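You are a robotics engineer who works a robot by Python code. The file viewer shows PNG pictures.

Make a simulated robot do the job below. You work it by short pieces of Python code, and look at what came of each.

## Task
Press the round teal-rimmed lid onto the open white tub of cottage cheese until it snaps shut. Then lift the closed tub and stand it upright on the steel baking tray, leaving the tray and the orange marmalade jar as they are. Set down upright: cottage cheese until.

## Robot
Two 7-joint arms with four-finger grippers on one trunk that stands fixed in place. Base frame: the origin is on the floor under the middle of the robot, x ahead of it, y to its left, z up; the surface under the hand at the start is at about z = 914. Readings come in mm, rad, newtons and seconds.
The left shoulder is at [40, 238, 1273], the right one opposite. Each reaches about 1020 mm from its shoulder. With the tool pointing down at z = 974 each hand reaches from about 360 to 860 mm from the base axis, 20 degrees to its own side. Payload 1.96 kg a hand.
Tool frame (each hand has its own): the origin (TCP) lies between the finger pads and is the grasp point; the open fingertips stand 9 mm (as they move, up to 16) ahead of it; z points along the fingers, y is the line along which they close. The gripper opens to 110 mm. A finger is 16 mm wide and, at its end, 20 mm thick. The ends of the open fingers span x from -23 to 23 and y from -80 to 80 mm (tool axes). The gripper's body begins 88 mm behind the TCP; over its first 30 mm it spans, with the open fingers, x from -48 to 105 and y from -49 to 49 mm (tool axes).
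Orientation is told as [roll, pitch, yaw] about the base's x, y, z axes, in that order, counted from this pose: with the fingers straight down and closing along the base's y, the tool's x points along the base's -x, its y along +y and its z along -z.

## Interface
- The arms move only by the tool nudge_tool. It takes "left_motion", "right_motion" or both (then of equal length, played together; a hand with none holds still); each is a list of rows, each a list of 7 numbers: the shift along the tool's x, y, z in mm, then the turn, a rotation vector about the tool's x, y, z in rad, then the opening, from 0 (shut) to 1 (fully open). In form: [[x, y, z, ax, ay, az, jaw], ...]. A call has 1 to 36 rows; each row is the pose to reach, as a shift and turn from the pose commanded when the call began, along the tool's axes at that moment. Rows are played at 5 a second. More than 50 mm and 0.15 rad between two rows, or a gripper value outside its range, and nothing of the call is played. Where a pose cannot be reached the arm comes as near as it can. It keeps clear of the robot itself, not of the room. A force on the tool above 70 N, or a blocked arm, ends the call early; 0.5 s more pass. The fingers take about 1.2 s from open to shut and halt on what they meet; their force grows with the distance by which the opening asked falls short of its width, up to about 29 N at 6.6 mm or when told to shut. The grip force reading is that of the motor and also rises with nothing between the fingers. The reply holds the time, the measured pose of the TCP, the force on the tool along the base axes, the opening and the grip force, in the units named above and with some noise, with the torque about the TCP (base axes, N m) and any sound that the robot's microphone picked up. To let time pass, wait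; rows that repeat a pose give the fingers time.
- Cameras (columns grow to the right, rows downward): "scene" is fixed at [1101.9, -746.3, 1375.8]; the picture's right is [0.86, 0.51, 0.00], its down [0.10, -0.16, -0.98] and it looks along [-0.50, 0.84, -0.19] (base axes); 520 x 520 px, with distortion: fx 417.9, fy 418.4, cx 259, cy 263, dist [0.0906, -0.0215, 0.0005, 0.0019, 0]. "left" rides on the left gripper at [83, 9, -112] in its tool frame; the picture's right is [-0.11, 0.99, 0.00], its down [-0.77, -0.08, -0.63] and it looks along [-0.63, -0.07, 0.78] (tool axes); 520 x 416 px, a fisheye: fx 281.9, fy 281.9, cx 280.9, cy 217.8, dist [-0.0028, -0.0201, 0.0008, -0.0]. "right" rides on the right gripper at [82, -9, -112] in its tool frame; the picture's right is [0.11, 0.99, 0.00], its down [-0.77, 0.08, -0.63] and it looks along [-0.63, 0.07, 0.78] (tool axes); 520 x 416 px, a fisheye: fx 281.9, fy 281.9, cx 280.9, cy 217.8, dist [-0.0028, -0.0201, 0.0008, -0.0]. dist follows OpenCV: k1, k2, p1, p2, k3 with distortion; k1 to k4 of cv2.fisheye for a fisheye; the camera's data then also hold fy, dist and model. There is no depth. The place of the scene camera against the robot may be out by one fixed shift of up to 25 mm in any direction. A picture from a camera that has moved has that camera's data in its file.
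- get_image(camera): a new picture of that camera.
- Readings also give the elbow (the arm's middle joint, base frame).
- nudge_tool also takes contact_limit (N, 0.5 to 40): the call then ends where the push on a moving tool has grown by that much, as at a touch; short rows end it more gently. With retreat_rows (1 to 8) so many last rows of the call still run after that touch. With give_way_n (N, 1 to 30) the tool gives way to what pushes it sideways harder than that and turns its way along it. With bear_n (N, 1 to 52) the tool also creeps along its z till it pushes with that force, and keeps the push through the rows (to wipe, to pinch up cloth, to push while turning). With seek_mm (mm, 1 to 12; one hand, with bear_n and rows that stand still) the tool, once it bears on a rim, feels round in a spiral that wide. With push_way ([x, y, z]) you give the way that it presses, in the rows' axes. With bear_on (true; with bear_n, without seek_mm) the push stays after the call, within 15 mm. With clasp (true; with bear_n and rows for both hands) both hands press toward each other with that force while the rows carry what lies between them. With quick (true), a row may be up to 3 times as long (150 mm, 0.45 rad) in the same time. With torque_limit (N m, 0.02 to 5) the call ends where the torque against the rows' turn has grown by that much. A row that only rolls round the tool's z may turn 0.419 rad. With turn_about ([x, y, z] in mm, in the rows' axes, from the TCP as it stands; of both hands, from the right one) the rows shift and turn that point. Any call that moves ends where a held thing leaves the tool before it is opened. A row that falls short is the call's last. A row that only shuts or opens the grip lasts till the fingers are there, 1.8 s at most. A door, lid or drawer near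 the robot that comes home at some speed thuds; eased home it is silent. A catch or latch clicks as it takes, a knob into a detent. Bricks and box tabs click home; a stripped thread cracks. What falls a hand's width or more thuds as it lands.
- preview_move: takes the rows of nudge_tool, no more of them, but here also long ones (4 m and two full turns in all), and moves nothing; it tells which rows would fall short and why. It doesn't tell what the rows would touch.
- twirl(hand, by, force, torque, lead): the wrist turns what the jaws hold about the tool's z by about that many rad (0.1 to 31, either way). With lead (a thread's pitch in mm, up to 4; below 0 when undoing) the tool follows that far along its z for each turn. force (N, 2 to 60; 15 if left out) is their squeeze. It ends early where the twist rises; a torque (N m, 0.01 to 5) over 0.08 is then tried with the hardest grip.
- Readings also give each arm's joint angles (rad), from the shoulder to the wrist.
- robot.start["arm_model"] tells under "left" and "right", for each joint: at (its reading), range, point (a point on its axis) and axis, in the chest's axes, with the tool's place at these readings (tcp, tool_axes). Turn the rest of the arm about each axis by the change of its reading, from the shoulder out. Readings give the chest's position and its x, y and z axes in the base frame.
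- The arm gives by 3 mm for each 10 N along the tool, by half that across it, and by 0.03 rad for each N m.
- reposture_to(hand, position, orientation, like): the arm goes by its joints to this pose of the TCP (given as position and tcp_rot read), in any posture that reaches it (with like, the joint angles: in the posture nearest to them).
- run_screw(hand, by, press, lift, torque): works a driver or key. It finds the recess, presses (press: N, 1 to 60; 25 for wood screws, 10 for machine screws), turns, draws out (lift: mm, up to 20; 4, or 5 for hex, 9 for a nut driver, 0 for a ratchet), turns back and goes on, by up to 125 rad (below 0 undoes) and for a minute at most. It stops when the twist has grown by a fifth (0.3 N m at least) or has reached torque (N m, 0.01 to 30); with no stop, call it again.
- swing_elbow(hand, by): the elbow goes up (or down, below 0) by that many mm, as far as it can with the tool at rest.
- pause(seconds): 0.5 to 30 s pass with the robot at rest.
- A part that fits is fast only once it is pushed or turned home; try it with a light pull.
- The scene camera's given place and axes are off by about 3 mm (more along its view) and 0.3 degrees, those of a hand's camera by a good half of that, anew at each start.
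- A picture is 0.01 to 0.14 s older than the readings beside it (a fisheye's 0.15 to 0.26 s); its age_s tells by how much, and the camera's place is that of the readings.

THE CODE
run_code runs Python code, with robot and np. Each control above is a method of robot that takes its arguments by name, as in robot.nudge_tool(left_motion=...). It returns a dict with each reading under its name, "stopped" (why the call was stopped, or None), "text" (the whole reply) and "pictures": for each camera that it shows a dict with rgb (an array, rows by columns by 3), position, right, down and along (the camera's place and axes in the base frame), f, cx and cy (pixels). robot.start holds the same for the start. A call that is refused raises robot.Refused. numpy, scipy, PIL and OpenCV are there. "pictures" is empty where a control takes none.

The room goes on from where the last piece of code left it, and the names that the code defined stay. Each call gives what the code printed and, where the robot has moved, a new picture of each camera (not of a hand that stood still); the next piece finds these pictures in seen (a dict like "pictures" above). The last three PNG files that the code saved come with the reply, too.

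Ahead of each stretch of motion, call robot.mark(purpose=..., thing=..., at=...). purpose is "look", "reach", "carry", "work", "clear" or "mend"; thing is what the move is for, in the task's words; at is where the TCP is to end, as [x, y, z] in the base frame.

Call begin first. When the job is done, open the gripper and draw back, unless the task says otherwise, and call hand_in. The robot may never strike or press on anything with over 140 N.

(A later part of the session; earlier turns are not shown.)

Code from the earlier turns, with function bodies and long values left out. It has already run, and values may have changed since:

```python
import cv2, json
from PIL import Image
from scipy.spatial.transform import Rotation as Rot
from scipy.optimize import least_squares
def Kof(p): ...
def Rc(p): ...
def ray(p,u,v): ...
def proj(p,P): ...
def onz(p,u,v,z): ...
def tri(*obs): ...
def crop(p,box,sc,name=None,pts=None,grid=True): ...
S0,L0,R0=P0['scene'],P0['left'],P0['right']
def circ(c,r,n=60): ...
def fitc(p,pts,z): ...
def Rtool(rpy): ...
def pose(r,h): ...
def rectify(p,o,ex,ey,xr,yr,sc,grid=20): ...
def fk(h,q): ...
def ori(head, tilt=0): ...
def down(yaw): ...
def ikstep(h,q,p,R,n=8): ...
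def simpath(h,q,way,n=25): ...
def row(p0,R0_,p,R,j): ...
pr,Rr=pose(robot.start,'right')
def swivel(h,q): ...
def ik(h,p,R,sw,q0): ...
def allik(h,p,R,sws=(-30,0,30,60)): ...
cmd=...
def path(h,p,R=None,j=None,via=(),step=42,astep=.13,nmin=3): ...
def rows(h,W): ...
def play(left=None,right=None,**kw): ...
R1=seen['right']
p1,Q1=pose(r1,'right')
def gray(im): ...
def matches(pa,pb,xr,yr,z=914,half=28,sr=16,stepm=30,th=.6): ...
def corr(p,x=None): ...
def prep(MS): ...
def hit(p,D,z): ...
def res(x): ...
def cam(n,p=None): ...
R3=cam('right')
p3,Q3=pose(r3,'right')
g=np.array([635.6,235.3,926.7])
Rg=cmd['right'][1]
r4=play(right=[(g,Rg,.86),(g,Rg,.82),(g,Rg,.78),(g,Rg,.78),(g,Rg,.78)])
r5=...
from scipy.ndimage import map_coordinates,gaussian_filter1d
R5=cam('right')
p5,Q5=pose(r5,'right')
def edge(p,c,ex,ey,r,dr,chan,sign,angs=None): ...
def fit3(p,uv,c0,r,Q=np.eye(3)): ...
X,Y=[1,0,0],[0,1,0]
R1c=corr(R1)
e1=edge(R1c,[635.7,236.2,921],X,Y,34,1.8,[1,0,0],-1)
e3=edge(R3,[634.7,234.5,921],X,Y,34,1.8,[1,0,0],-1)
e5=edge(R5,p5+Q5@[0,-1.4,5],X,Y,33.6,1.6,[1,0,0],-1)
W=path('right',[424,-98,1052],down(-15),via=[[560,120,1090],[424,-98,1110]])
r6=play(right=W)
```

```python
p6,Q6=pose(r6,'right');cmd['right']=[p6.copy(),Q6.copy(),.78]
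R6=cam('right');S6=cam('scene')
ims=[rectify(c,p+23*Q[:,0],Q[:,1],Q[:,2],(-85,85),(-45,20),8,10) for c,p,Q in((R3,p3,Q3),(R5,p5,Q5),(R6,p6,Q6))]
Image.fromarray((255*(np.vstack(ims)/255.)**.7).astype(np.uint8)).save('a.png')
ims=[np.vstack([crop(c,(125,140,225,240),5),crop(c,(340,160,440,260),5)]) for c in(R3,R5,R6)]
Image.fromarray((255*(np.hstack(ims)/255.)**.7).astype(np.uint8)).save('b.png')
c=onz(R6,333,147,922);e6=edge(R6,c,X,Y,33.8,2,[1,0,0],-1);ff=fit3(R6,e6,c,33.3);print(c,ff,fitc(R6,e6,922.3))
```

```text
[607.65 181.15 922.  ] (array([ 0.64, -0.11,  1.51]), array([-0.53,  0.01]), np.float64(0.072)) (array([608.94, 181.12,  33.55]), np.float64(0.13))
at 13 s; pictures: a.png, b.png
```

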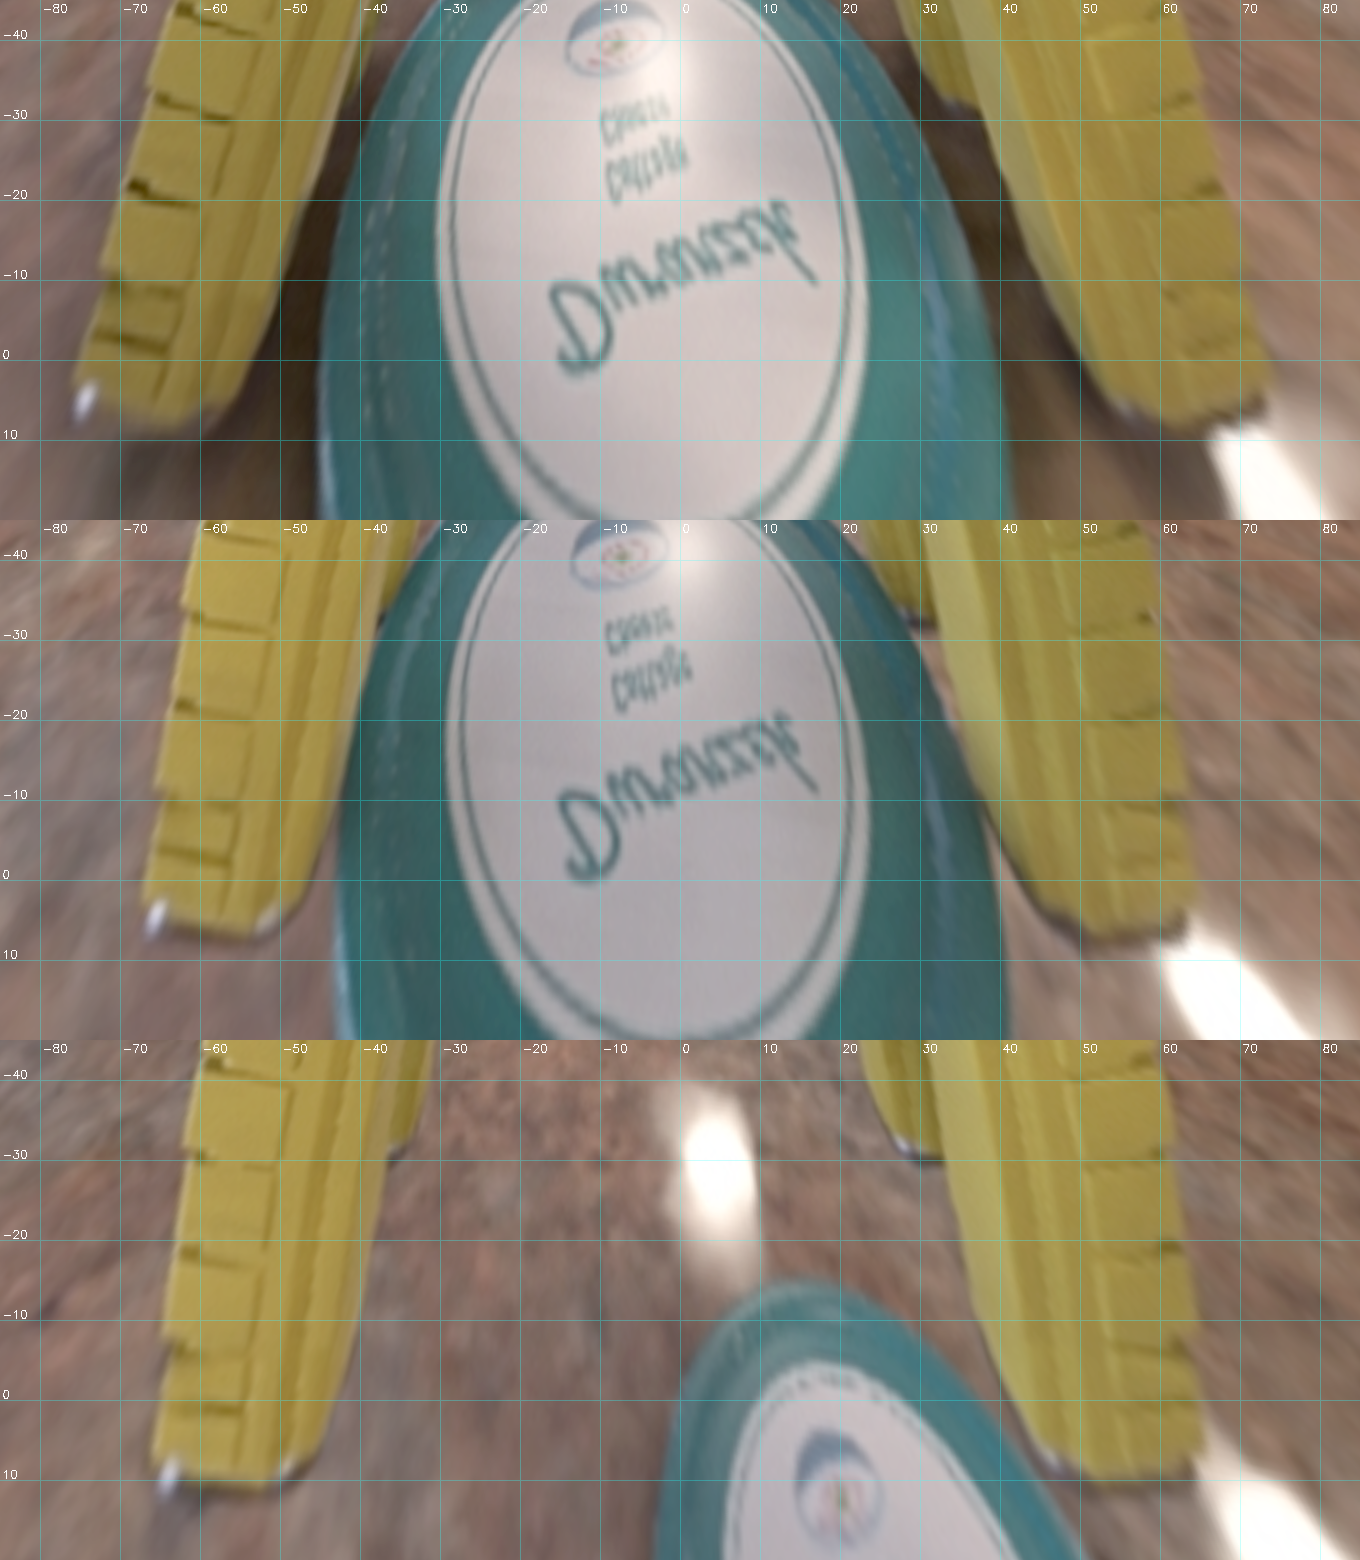

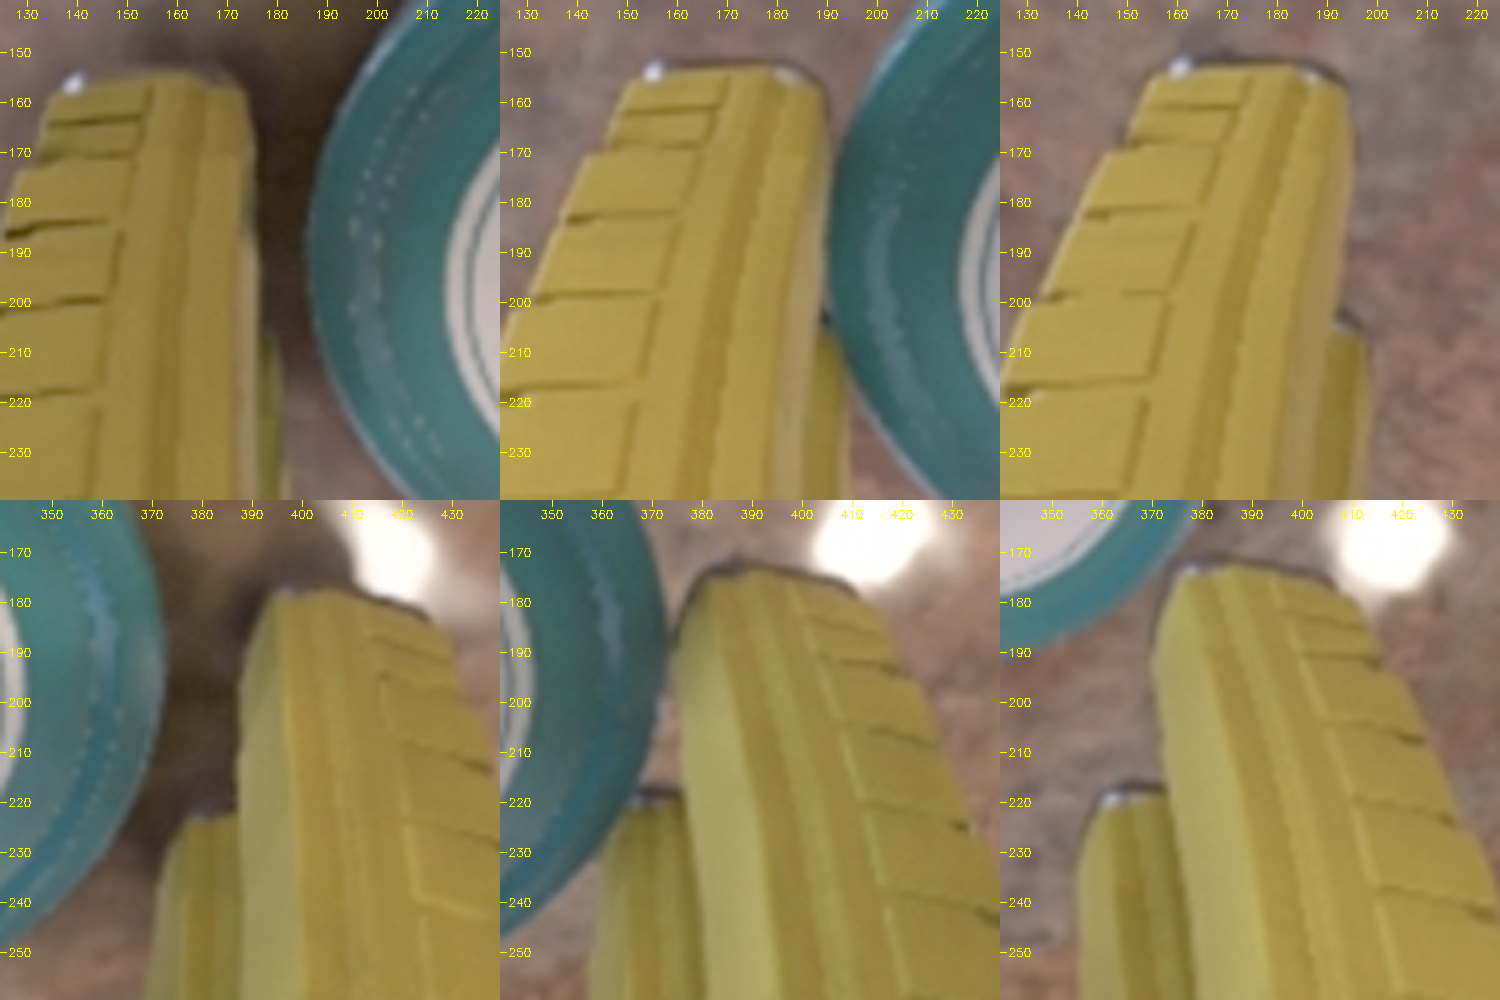

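```python
# fixed camera-in-tool transform (mean of the pictures so far)
obsR=[(corr(R0),pr,Rr),(R1c,p1,Q1),(R3,p3,Q3),(R5,p5,Q5),(R6,p6,Q6)]
T=np.array([Q.T@(c['position']-p) for c,p,Q in obsR]);print(T);tR=T.mean(0)
MR=Rot.from_matrix([Q.T@Rc(c).T for c,p,Q in obsR]).mean().as_matrix()
def intool(c):
    q=dict(c);q['position']=tR;q['right'],q['down'],q['along']=MR.T;return q
print('R3',fit3(intool(R3),e3,np.zeros(3),33.3));print('R5',fit3(intool(R5),e5,np.zeros(3),33.3))
REF=corr(R0);REFL=corr(L0)
def relocate(c,xr=(300,900),yr=(-330,450)):
    A=[];Pw=[]
    for ref in (REF,REFL):
        for k in matches(ref,c,xr,yr,z=913.3,sr=10,th=.7):
            Pw.append(k[2][:2]);A.append(Rc(c)@ray(c,*k[1]))
    A=np.array(A);Pw=np.array(Pw)
    def mk(x):
        q=dict(c);q['position']=c['position']+x[:3];q['right'],q['down'],q['along']=(Rot.from_rotvec(np.radians(x[3:])).as_matrix()@Rc(c).T).T;return q
    s=least_squares(lambda x:np.r_[((hit(mk(x),A,913.3)-Pw)/.4).ravel(),x[:3]/3,x[3:]/.4],np.zeros(6),loss='cauchy')
    print('reloc',len(A),s.x,np.median(np.abs(s.fun)).round(2));return mk(s.x)
def tcp_of(c):
    Q=Rc(c).T@MR.T;return c['position']-Q@tR,Rot.from_matrix(Q@np.diag([-1.,1,-1])).as_euler('xyz',degrees=True)
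for c,p,cm in((R1c,p1,[634,222,990]),(R3,p3,[636,236.2,925.9]),(R5,p5,[615,200,1000]),(R6,p6,None)):
    cc=relocate(c);print(' tcp',tcp_of(cc),'read',p,'cmd',cm)
print('lid',fitc(cc,e6,922.3))
ang=np.radians(np.arange(-105,106,5))
eR=edge(REF,[423.5,-98.7,1023],X,Y,45,3,[0,.5,.5],-1,ang)
angL=np.radians(np.arange(-135,30,5));eL=edge(REFL,[423.5,-98.7,1023],X,Y,45,3,[0,.5,.5],-1,angL)
for z in (1021,1023,1025):print(z,fitc(REF,eR,z),fitc(REFL,eL,z))
Image.fromarray(np.hstack([crop(REFL,(95,100,175,180),7,pts=eL),crop(REF,(232,80,312,160),7,pts=eR),crop(S6,(115,325,195,405),7,pts=proj(S6,circ([423.5,-98.7,1023],45)))])).save('a.png')
```

```text
[[  85.49   -9.17 -111.55]
 [  85.52   -9.37 -110.28]
 [  84.9   -10.71 -111.34]
 [  83.84  -10.99 -111.91]
 [  85.1   -10.05 -112.79]]
R3 (array([ 0.96, -1.84,  3.12]), array([0.01, 0.13]), np.float64(0.029))
R5 (array([ 1.01, -0.63,  5.01]), array([ 0.69, -0.02]), np.float64(0.035))
reloc 165 [ 0.21  0.16  0.09  0.01  0.01 -0.07] 0.28
 tcp (array([633.61, 222.65, 989.37]), array([ -0.06,   0.17, -23.97])) read [633.6 221.9 990.5] cmd [634, 222, 990]
reloc 100 [ 1.69  1.71 -0.55 -0.03 -0.08 -0.07] 0.4
 tcp (array([637.38, 237.49, 924.95]), array([ -0.27,  -0.14, -23.97])) read [635.9 236.6 925.7] cmd [636, 236.2, 925.9]
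reloc 133 [ 1.16  1.95 -1.87  0.01 -0.08 -0.09] 0.26
 tcp (array([ 615.71,  200.52, 1000.  ]), array([  0.01,  -0.16, -23.96])) read [ 613.6  200.  1001.3] cmd [615, 200, 1000]
reloc 186 [ 0.46  1.43 -0.6   0.02 -0.31 -0.38] 0.32
 tcp (array([ 575.86,  142.8 , 1043.1 ]), array([  0.18,  -0.43, -22.65])) read [ 575.5  141.6 1042.4] cmd None
lid (array([610.81, 181.86,  33.61]), np.float64(0.15))
1021 (array([423.7 , -98.67,  45.85]), np.float64(0.38)) (array([ 424.66, -100.39,   45.04]), np.float64(0.61))
1023 (array([422.98, -98.77,  45.63]), np.float64(0.38)) (array([423.78, -99.09,  44.85]), np.float64(0.61))
1025 (array([422.25, -98.87,  45.42]), np.float64(0.38)) (array([422.9 , -97.79,  44.65]), np.float64(0.61))
at 13 s; pictures: a.png
```

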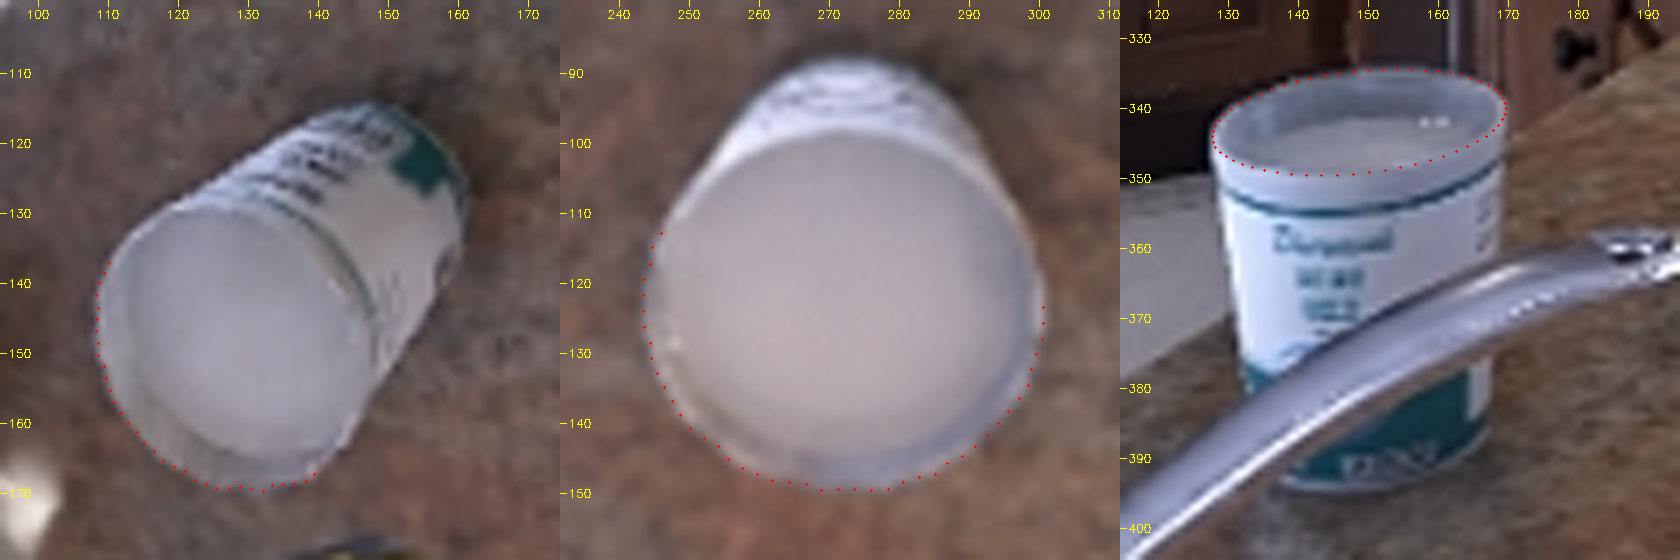

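```python
robot.mark(purpose='mend',thing='round teal-rimmed lid',at=[611,181,926])
W=path('right',[610.8,181,931],down(-24),j=.9,via=[[610.8,181,1000]],step=25)
W=[(p,R,min(.9,.78+.04*(i+1))) for i,(p,R,j) in enumerate(W)]
W+=[(np.array([610.8,181,z]),down(-24),.9) for z in (928.5,927,926,926,926)]
r7=play(right=W)
R7=cam('right');e7=edge(intool(R7),[1,-1,3.3],X,Y,33.8,2.2,[1,0,0],-1);print(fit3(intool(R7),e7,np.zeros(3),33.3))
```

```text
time_s: 15.9
left_position: [304.8, 200.8, 1370.6]
left_tcp_rot: [-0.003, 0.001, 0.11]
left_ft_force: [-0.2, -0.2, 0.0]
left_mean force: [0.23, 0.35, 0.24]
left_moment: [0.04, -0.02, -0.03]
left_finger_gap: 110.0
left_finger_force: 0.0
left_joint angles: [2.037, 0.716, -1.019, 2.208, -1.744, 2.557, -2.286]
left_elbow: [347.6, 507.8, 1446.8]
right_position: [611.0, 180.9, 927.0]
right_tcp_rot: [0.001, -0.001, -0.418]
right_ft_force: [-0.1, 0.3, 0.0]
right_mean force: [0.25, 0.37, 0.26]
right_moment: [0.01, 0.01, 0.01]
right_finger_gap: 99.2
right_finger_force: 1.0
right_joint angles: [1.403, -0.178, -1.641, 1.031, -2.232, 1.747, -2.04]
right_elbow: [460.8, -127.6, 1200.1]
right joints allow a turn about the tool's z of: [5.236, -1.047]
chest position: [0.3, 0.6, 1272.9]
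chest axes: [[1.0, 0.0, 0.0], [0.0, 1.0, 0.0], [0.0, 0.0, 1.0]]
(array([ 1.46, -1.15,  3.09]), array([-1.05,  0.34]), np.float64(1.254))
at 16 s; pictures: scene, right
```

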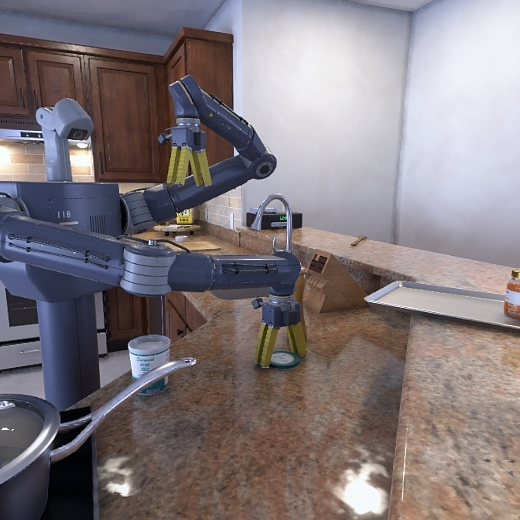

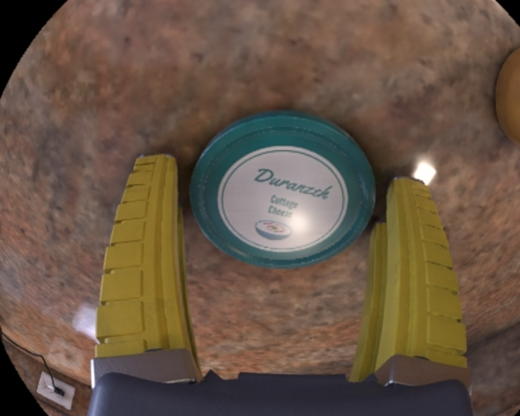

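```python
def lidfit(c,c0=(0,-.5,5)):
    c=intool(c);rgb=c['rgb'].astype(float)
    m=((rgb[...,0]>rgb[...,1]-12)&(rgb[...,2]>80)).astype(np.uint8);m=cv2.morphologyEx(m,cv2.MORPH_CLOSE,np.ones((7,7),np.uint8))
    n,lab=cv2.connectedComponents(m);k=lab[200,250];cs=max(cv2.findContours((lab==k).astype(np.uint8),cv2.RETR_EXTERNAL,cv2.CHAIN_APPROX_NONE)[0],key=len)[::5,0].astype(float)
    c0=fit3(c,cs,np.zeros(3),33.1)[0]
    for _ in range(2):
        e=edge(c,c0,X,Y,33.6,1.3,[1,0,0],-1);o=fit3(c,e,np.zeros(3),33.3);c0=o[0]
    return o
for c in (R3,R5,R7):print(lidfit(c))
d=lidfit(R7)[0]-[1,-.6,0];d[2]=0;print(d)
g=cmd['right'][0]+cmd['right'][1]@np.clip(d,-2.5,2.5);Rg=cmd['right'][1]
r8=play(right=[(g,Rg,.9)]+[(np.r_[g[:2],z],Rg,.9) for z in(925,923.8,923.8,923.8,923.8)])
print(lidfit(cam('right',r8['pictures']['right'])) if 'right' in r8['pictures'] else r8['pictures'].keys())
```

```text
(array([ 0.95, -1.84,  3.12]), array([0.02, 0.08]), np.float64(0.04))
(array([ 0.96, -0.62,  5.03]), array([0.59, 0.01]), np.float64(0.029))
(array([ 2.42, -0.28, -4.18]), array([0.  , 1.11]), np.float64(0.658))
[1.42 0.32 0.  ]
time_s: 17.2
left_position: [304.6, 200.8, 1370.7]
left_tcp_rot: [-0.003, 0.001, 0.11]
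left_ft_force: [0.3, 0.3, 0.3]
left_mean force: [0.04, 0.66, 0.03]
left_moment: [0.0, 0.0, 0.03]
left_finger_gap: 110.0
left_finger_force: 0.0
left_joint angles: [2.037, 0.716, -1.019, 2.208, -1.744, 2.557, -2.285]
left_elbow: [347.6, 507.8, 1446.8]
right_position: [608.8, 181.4, 926.5]
right_tcp_rot: [-0.001, -0.001, -0.418]
right_ft_force: [-0.1, -0.6, 4.1]
right_mean force: [0.22, -1.31, 4.54]
right_moment: [-0.01, 0.07, -0.02]
right_finger_gap: 99.5
right_finger_force: 1.5
right_joint angles: [1.403, -0.178, -1.642, 1.035, -2.232, 1.747, -2.037]
right_elbow: [461.1, -125.6, 1197.7]
right joints allow a turn about the tool's z of: [5.236, -1.047]
chest position: [0.2, 0.5, 1272.9]
chest axes: [[1.0, 0.0, 0.0001], [0.0, 1.0, 0.0001], [-0.0001, -0.0001, 1.0]]
dict_keys([])
at 17 s; pictures: scene
```

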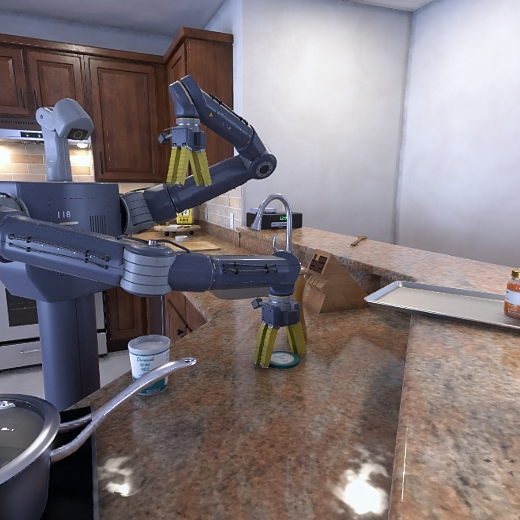

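```python
def snap(n): return cam(n,robot.get_image(camera=n)['pictures'][n])
def lidfit(c,starts=((0,-.5,4),(-2,0,4),(2,-1,4),(0,-.5,8),(0,-.5,0))):
    c=intool(c);best=None
    for c0 in starts:
        for dr in (3,2,1.3):
            e=edge(c,c0,X,Y,32.2+dr,dr,[1,0,0],-1,np.linspace(0,2*np.pi,36,endpoint=False));o=fit3(c,e,np.zeros(3),33.3);c0=o[0]
        if best is None or o[2]<best[2]:best=o
        if best[2]<.06:break
    return best
R8=snap('right')
for c in (R3,R5,R7,R8):print(lidfit(c))
Image.fromarray(np.vstack([crop(c,(150,95,420,280),3) for c in (R5,R8)])).save('a.png')
```

```text
(array([ 0.98, -1.84,  3.08]), array([0.03, 0.12]), np.float64(0.033))
(array([ 0.91, -0.63,  5.11]), array([ 0.46, -0.  ]), np.float64(0.041))
(array([ 9.64, -3.56, -5.43]), array([1.9 , 1.57]), np.float64(0.576))
(array([-1.15, -0.11,  2.99]), array([ 0.14, -0.05]), np.float64(0.038))
at 17 s; pictures: a.png
```

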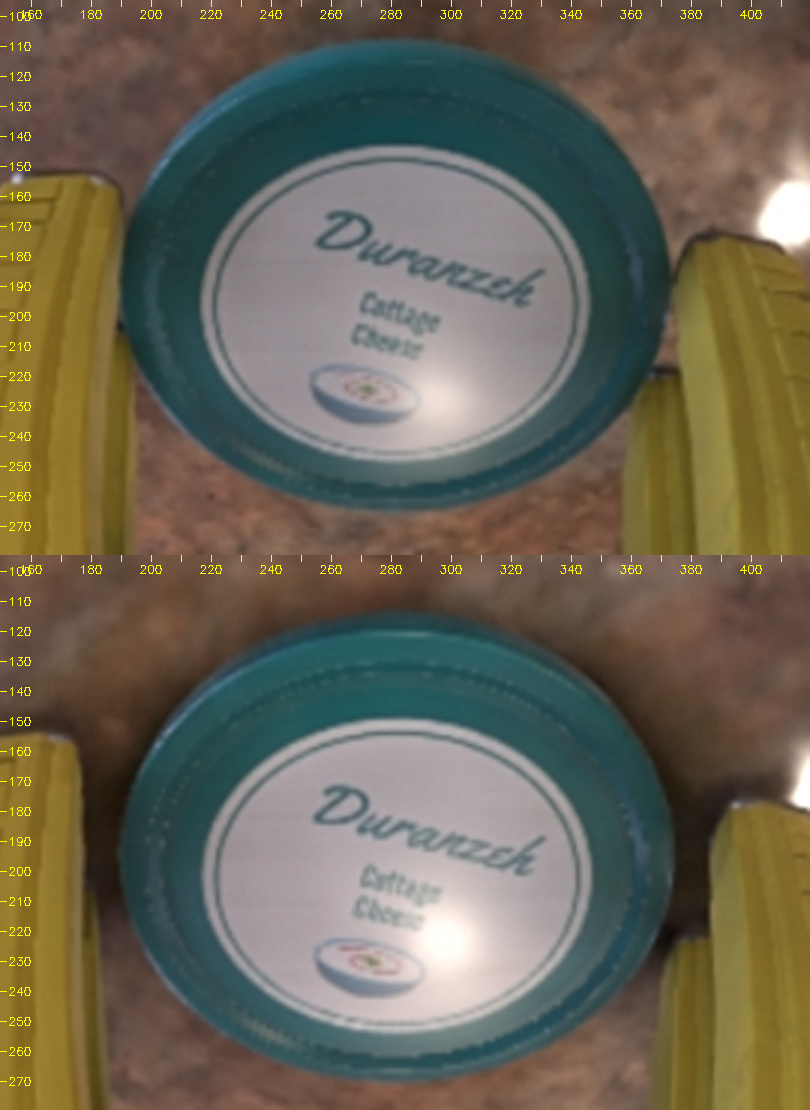

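```python
g=cmd['right'][0]+Rg@[-1.5,.4,0];g[2]=925.6
r9=play(right=[(g,Rg,.9),(g,Rg,.85),(g,Rg,.812),(g,Rg,.812)])
R9=snap('right')
if r9['right_finger_force']>2.5:
    robot.mark(purpose='carry',thing='round teal-rimmed lid',at=[424,-99,1034])
    r10=play(right=path('right',[565,112,945],via=[[g[0]-3,g[1]-4,945]],step=26))
    R10=cam('right',r10['pictures']['right']);print(lidfit(R10))
print(lidfit(R9))
```

```text
time_s: 19.5
left_position: [304.7, 200.8, 1370.7]
left_tcp_rot: [-0.003, 0.001, 0.11]
left_ft_force: [-0.1, 0.6, -0.2]
left_mean force: [0.14, -0.17, 0.08]
left_moment: [0.0, 0.04, 0.0]
left_finger_gap: 110.0
left_finger_force: 0.0
left_joint angles: [2.037, 0.716, -1.019, 2.208, -1.744, 2.557, -2.286]
left_elbow: [346.6, 506.7, 1449.4]
right_position: [611.3, 181.8, 928.2]
right_tcp_rot: [-0.001, 0.0, -0.416]
right_ft_force: [-0.4, -0.9, 4.9]
right_mean force: [-0.45, -0.29, 4.51]
right_moment: [-0.04, 0.03, -0.01]
right_finger_gap: 90.3
right_finger_force: 4.1
right_joint angles: [1.405, -0.18, -1.642, 1.026, -2.227, 1.747, -2.044]
right_elbow: [465.9, -127.1, 1202.4]
right joints allow a turn about the tool's z of: [5.236, -1.047]
chest position: [0.2, 0.5, 1272.9]
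chest axes: [[1.0, 0.0, 0.0001], [0.0, 1.0, 0.0], [-0.0001, 0.0, 1.0]]
time_s: 21.3
left_position: [304.7, 200.8, 1370.6]
left_tcp_rot: [-0.003, 0.001, 0.11]
left_ft_force: [-0.3, 0.0, 0.0]
left_moment: [-0.01, 0.0, 0.02]
left_finger_gap: 110.0
left_finger_force: 0.1
left_joint angles: [2.035, 0.716, -1.019, 2.208, -1.742, 2.557, -2.285]
left_elbow: [347.4, 508.2, 1446.4]
right_position: [564.9, 110.3, 945.8]
right_tcp_rot: [0.001, -0.001, -0.418]
right_ft_force: [-0.3, 0.3, -0.4]
right_moment: [-0.01, -0.03, -0.03]
right_finger_gap: 90.3
right_finger_force: 3.6
right_joint angles: [1.436, 0.035, -1.648, 1.442, -2.248, 1.775, -1.859]
right_elbow: [476.5, -221.6, 1210.5]
right joints allow a turn about the tool's z of: [5.236, -1.222]
chest position: [0.2, 0.6, 1272.9]
chest axes: [[1.0, 0.0, 0.0], [0.0, 1.0, 0.0], [0.0, 0.0, 1.0]]
Traceback (most recent call last):
  File "code22", line 8, in <module>
    R10=cam('right',r10['pictures']['right']);print(lidfit(R10))
                    ~~~~~~~~~~~~~~~^^^^^^^^^
KeyError: 'right'
at 21 s; pictures: scene, right
```

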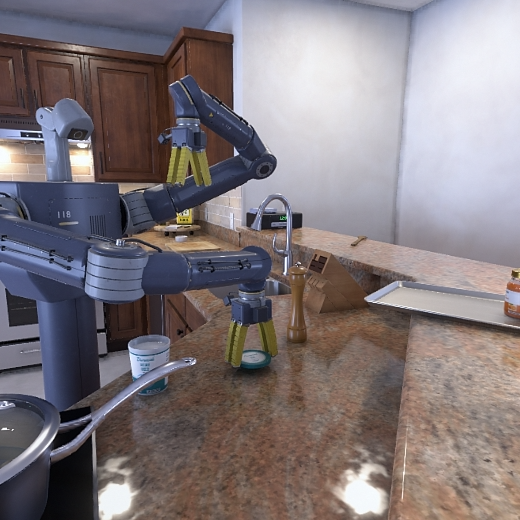

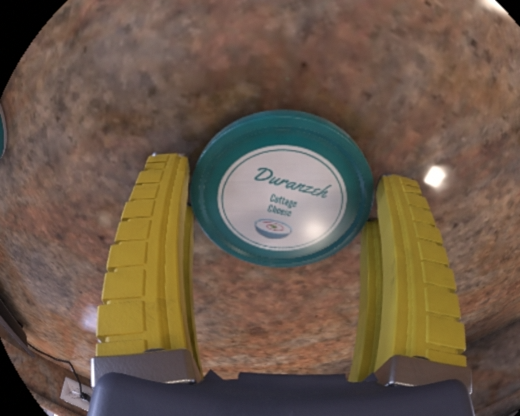

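```python
R10=cam('right')
for c in (R9,R10):print(lidfit(c))
```

```text
(array([ 0.21, -0.38,  4.64]), array([-0.04, -0.05]), np.float64(0.035))
(array([ 0.23, -0.33,  4.6 ]), array([-0.06, -0.12]), np.float64(0.034))
at 21 s; pictures: none, as the robot has not moved
```

```python
TUB=np.array([423.2,-98.8,1023.3])
W=path('right',[423.3,-99,1043],via=[[530,60,1100],[423.3,-99,1110]],step=30)
for p,_,_ in W:
    d=np.linalg.norm(p[:2]-TUB[:2]);assert d>140 or d<12 or p[2]>1052,(p,d)
robot.mark(purpose='carry',thing='round teal-rimmed lid',at=[423,-99,1034])
r11=play(right=W+[W[-1]])
```

```text
time_s: 25.4
left_position: [304.8, 200.8, 1370.7]
left_tcp_rot: [-0.003, 0.001, 0.11]
left_ft_force: [-0.9, -0.4, -0.2]
left_moment: [-0.03, -0.01, -0.02]
left_finger_gap: 110.0
left_finger_force: 0.1
left_joint angles: [2.037, 0.716, -1.019, 2.208, -1.742, 2.557, -2.286]
left_elbow: [347.4, 508.2, 1446.4]
right_position: [423.0, -99.1, 1043.0]
right_tcp_rot: [-0.001, 0.0, -0.418]
right_ft_force: [-0.6, 0.0, 0.1]
right_moment: [-0.01, 0.03, -0.03]
right_finger_gap: 90.3
right_finger_force: 2.6
right_joint angles: [1.546, 0.557, -1.548, 2.253, -2.211, 1.943, -1.66]
right_elbow: [433.7, -442.0, 1263.3]
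right joints allow a turn about the tool's z of: [5.236, -1.571]
chest position: [0.3, 0.6, 1272.9]
chest axes: [[1.0, 0.0, 0.0], [0.0, 1.0, 0.0], [0.0, 0.0, 1.0]]
at 25 s; pictures: scene, right
```

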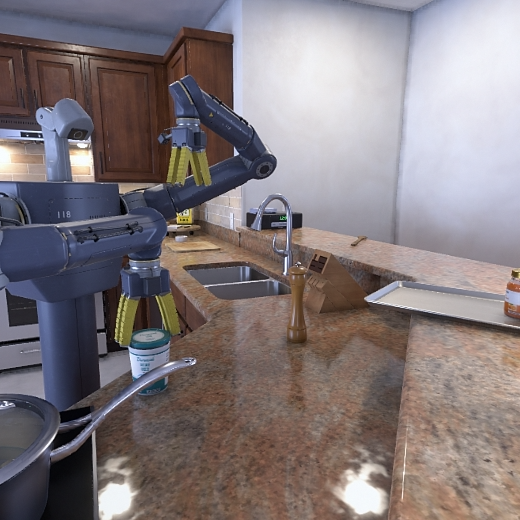

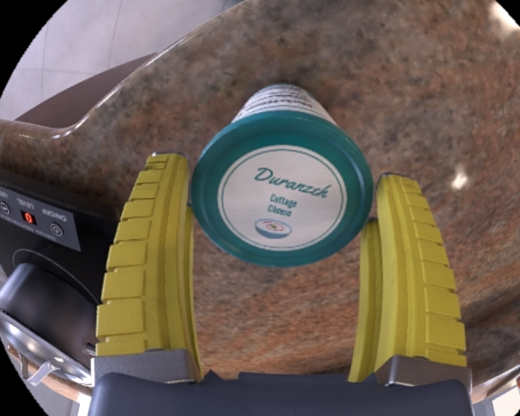

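```python
R11=cam('right');S11=cam('scene');L11=snap('left')
lf=lidfit(R11);print(lf)
cc=relocate(R11,(280,800),(-330,300));tp,eu=tcp_of(cc);print(tp,eu)
lidw=tp+Rc(cc).T@MR.T@lf[0];print('lid world',lidw,'tub',TUB)
tubm=np.vstack([circ([*TUB[:2],914],37.5),circ(TUB,45)])
lidm=np.vstack([circ(lidw,33.3),circ(lidw,47.8)])
Image.fromarray(np.hstack([crop(S11,(110,315,190,400),9,pts=proj(S11,lidm)),crop(L11,(90,100,170,185),9,pts=proj(L11,lidm))])).save('a.png')
crop(cc,(200,65,370,165),7,'b.png',proj(cc,tubm))
```

```text
(array([ 0.28, -0.33,  4.55]), array([-0.13, -0.09]), np.float64(0.03))
reloc 128 [-0.06  0.59 -1.85 -0.11 -0.03 -0.03] 0.32
[ 423.24  -98.99 1042.58] [ -0.06  -0.14 -23.85]
lid world [ 422.86  -99.19 1038.03] tub [ 423.2  -98.8 1023.3]
at 25 s; pictures: a.png, b.png
```

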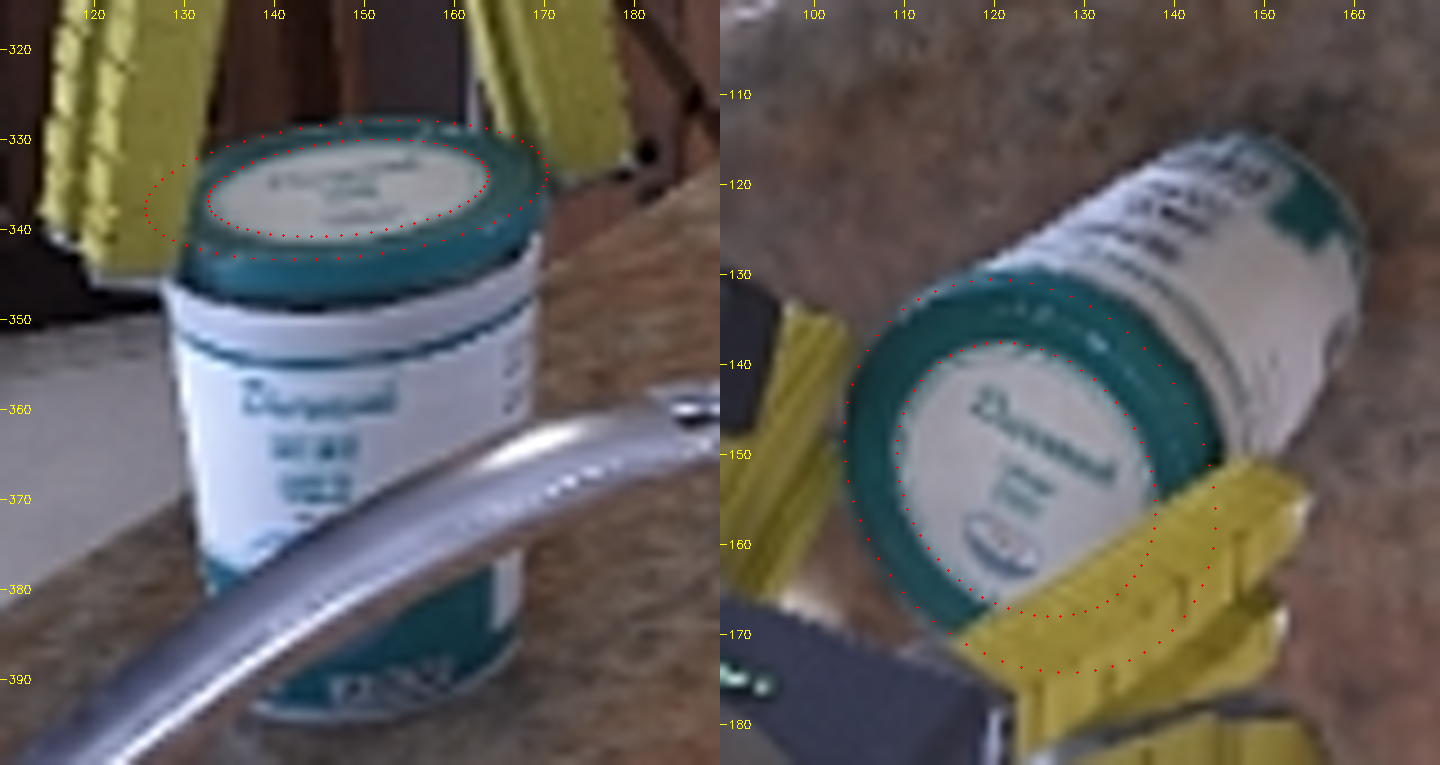

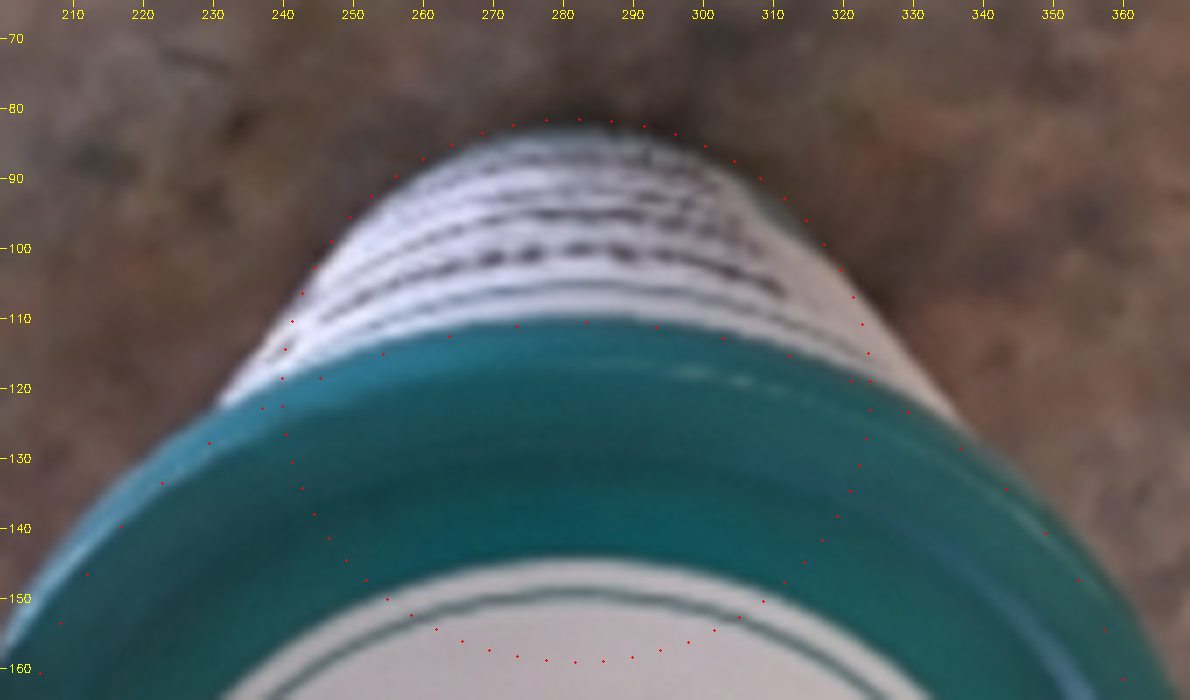

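```python
robot.mark(purpose='carry',thing='round teal-rimmed lid',at=[423.7,-98.6,1031])
r12=play(right=path('right',[423.7,-98.6,1028],via=[[423.7,-98.6,1038]],step=2),contact_limit=3)
R12=snap('right');print(lidfit(R12))
```

```text
time_s: 28.2
left_position: [304.8, 200.9, 1370.6]
left_tcp_rot: [-0.003, 0.001, 0.11]
left_ft_force: [-0.6, 0.6, 0.0]
left_moment: [-0.01, 0.01, 0.01]
left_finger_gap: 110.0
left_finger_force: 0.1
left_joint angles: [2.037, 0.716, -1.019, 2.208, -1.742, 2.557, -2.286]
left_elbow: [347.4, 508.2, 1446.4]
right_position: [422.4, -98.3, 1031.7]
right_tcp_rot: [-0.001, -0.001, -0.418]
right_ft_force: [0.4, 0.0, 2.0]
right_moment: [0.04, -0.06, -0.01]
right_finger_gap: 90.3
right_finger_force: 2.2
right_joint angles: [1.529, 0.555, -1.564, 2.251, -2.232, 1.927, -1.653]
right_elbow: [433.5, -444.7, 1258.2]
right joints allow a turn about the tool's z of: [5.236, -1.571]
chest position: [0.3, 0.6, 1272.9]
chest axes: [[1.0, 0.0, 0.0], [0.0, 1.0, 0.0], [0.0, 0.0, 1.0]]
stopped in row 10 (right hand): the held thing left the tool; the commanded pose is now the measured one
(array([ 1.12, -0.36,  3.82]), array([ 0.07, -0.13]), np.float64(0.031))
at 28 s; pictures: scene, right
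```

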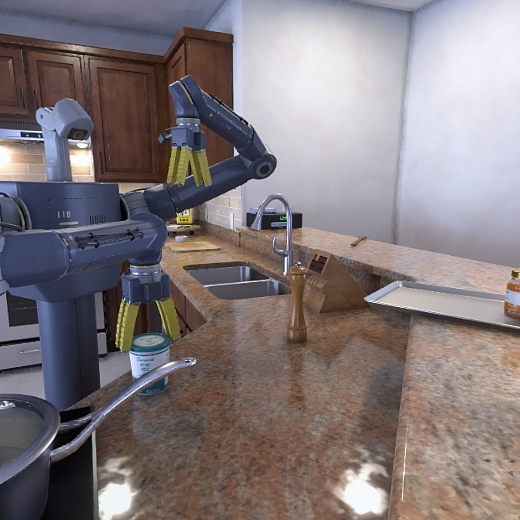

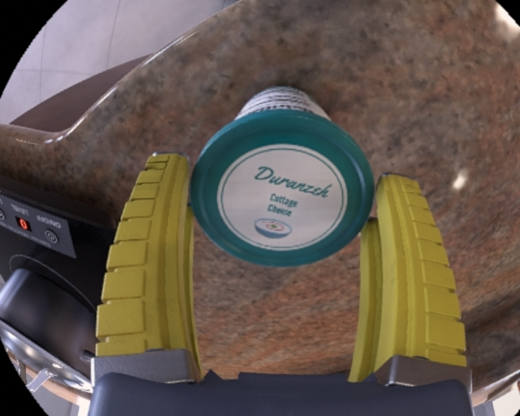

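```python
cmd['right']=[*pose(r12,'right'),.812]
def lidworld(c,**k):
    lf=lidfit(c,**k);cc=relocate(c,(280,800),(-330,300));tp,eu=tcp_of(cc)
    w=tp+Rc(cc).T@MR.T@lf[0];print('in tool',lf,'tcp',tp,eu,'lid world',w);return cc,w
cc,lidw=lidworld(cam('right'))
S12=cam('scene');L12=snap('left')
Image.fromarray(np.hstack([crop(S12,(110,315,190,400),9),crop(L12,(90,100,170,185),9)])).save('a.png')
crop(cc,(200,65,370,165),7,'b.png',proj(cc,tubm))
```

```text
reloc 116 [-0.84 -0.03 -1.66 -0.02 -0.05 -0.01] 0.24
in tool (array([ 1.13, -0.35,  3.81]), array([ 0.09, -0.16]), np.float64(0.027)) tcp [ 423.48  -98.58 1030.65] [ -0.02  -0.19 -23.84] lid world [ 422.32  -98.45 1026.84]
at 28 s; pictures: a.png, b.png
```

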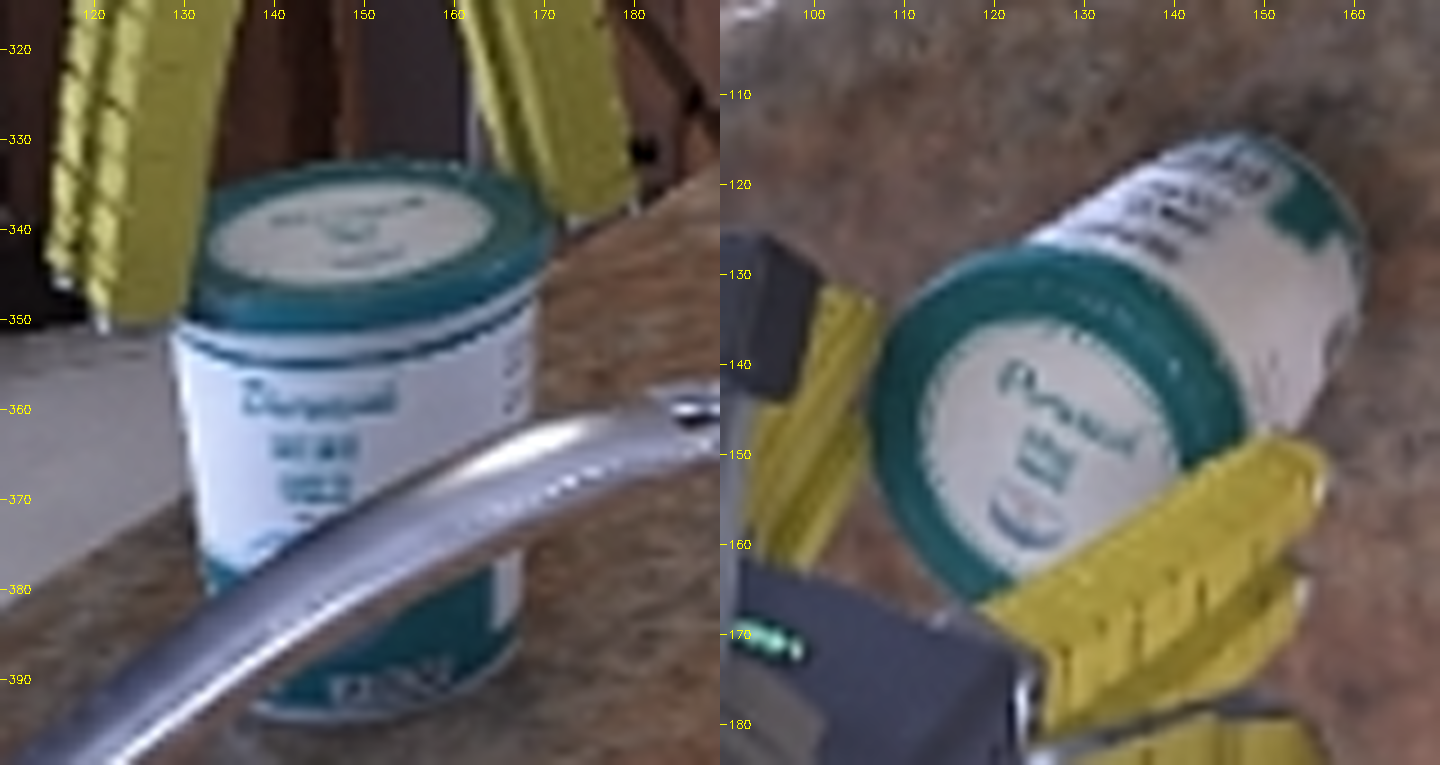

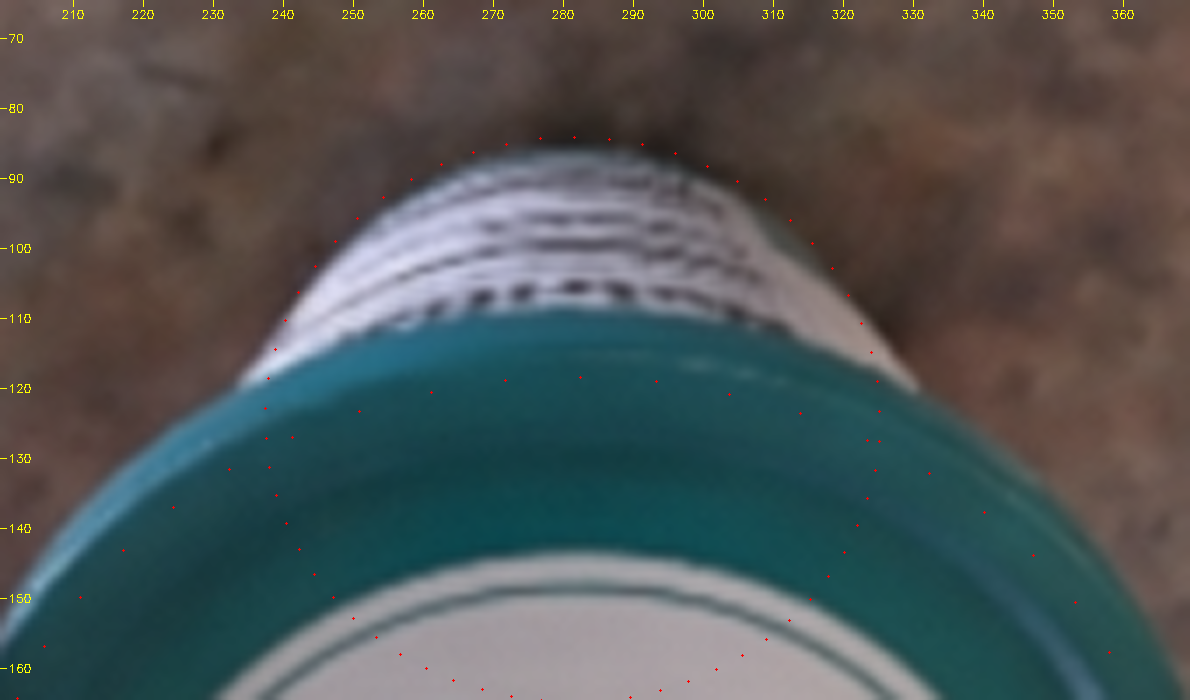

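```python
robot.mark(purpose='work',thing='round teal-rimmed lid',at=[422.5,-98.3,1026])
g,Rg=cmd['right'][:2]
r13=play(right=[(g,Rg,.76),(g,Rg,.73)]+[(g,Rg,.73)]*8,bear_n=32)
R13=snap('right');print(lidfit(R13))
```

```text
time_s: 31.3
left_position: [304.4, 199.7, 1371.9]
left_tcp_rot: [-0.003, 0.001, 0.11]
left_ft_force: [-0.2, -0.9, 0.5]
left_mean force: [0.11, 0.1, 0.11]
left_moment: [0.02, 0.02, -0.02]
left_finger_gap: 110.0
left_finger_force: 0.2
left_joint angles: [2.037, 0.716, -1.019, 2.208, -1.742, 2.557, -2.286]
left_elbow: [347.4, 508.2, 1446.4]
right_position: [424.2, -97.0, 1017.7]
right_tcp_rot: [0.005, -0.007, -0.417]
right_ft_force: [2.0, -3.5, 26.6]
right_mean force: [1.55, -4.53, 27.62]
right_moment: [-0.12, 0.04, 0.02]
right_finger_gap: 94.8
right_finger_force: 25.4
right_joint angles: [1.51, 0.555, -1.585, 2.25, -2.262, 1.906, -1.644]
right_elbow: [434.6, -444.3, 1248.4]
right joints allow a turn about the tool's z of: [5.061, -1.571]
chest position: [-0.2, 0.5, 1272.9]
chest axes: [[1.0, 0.0, 0.0004], [0.0, 1.0, 0.0001], [-0.0004, -0.0001, 1.0]]
heard: snap
(array([ 8.39, -1.18, -2.4 ]), array([-202.57,   23.59]), np.float64(0.023))
at 31 s; pictures: scene, right
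```

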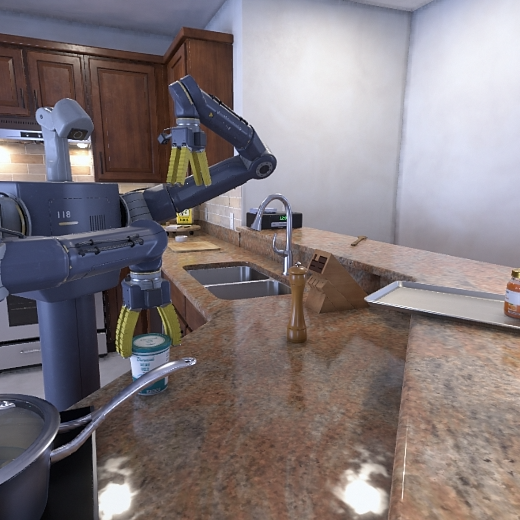

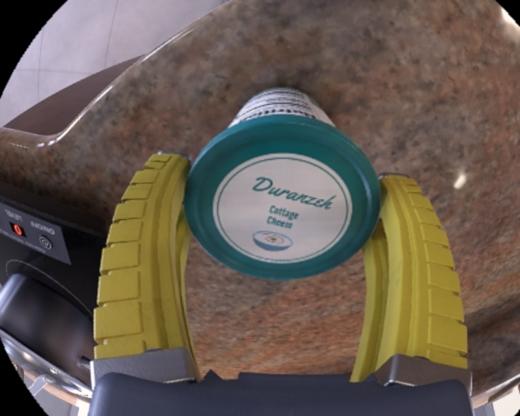

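```python
cc,lidw=lidworld(cam('right'),starts=((1,-.5,-4),(1,-.5,-2),(1,-.5,-6)))
S13=cam('scene')
Image.fromarray(np.hstack([crop(S12,(110,315,190,400),9),crop(S13,(110,315,190,400),9)])).save('a.png')
r=robot.pause(seconds=.5);print({k:v for k,v in r.items() if k.startswith('right')})
```

```text
reloc 104 [ 0.75  1.52  1.32 -0.2   0.02 -0.01] 0.26
in tool (array([10.44,  0.37, -5.36]), array([-0.09, -1.64]), np.float64(0.543)) tcp [ 424.66  -98.55 1018.13] [  0.07  -0.53 -23.85] lid world [ 415.21  -93.97 1023.4 ]
{'right_position': [424.2, -97.0, 1017.2], 'right_tcp_rot': [0.002, -0.008, -0.415], 'right_ft_force': [0.9, -4.3, 25.2], 'right_mean force': [1.28, -4.99, 25.78], 'right_moment': [-0.1, 0.04, -0.01], 'right_finger_gap': 95.0, 'right_finger_force': 25.3, 'right_joint angles': [1.51, 0.555, -1.587, 2.248, -2.26, 1.908, -1.646], 'right_elbow': [434.6, -444.3, 1248.4]}
at 32 s; pictures: scene, a.png
```

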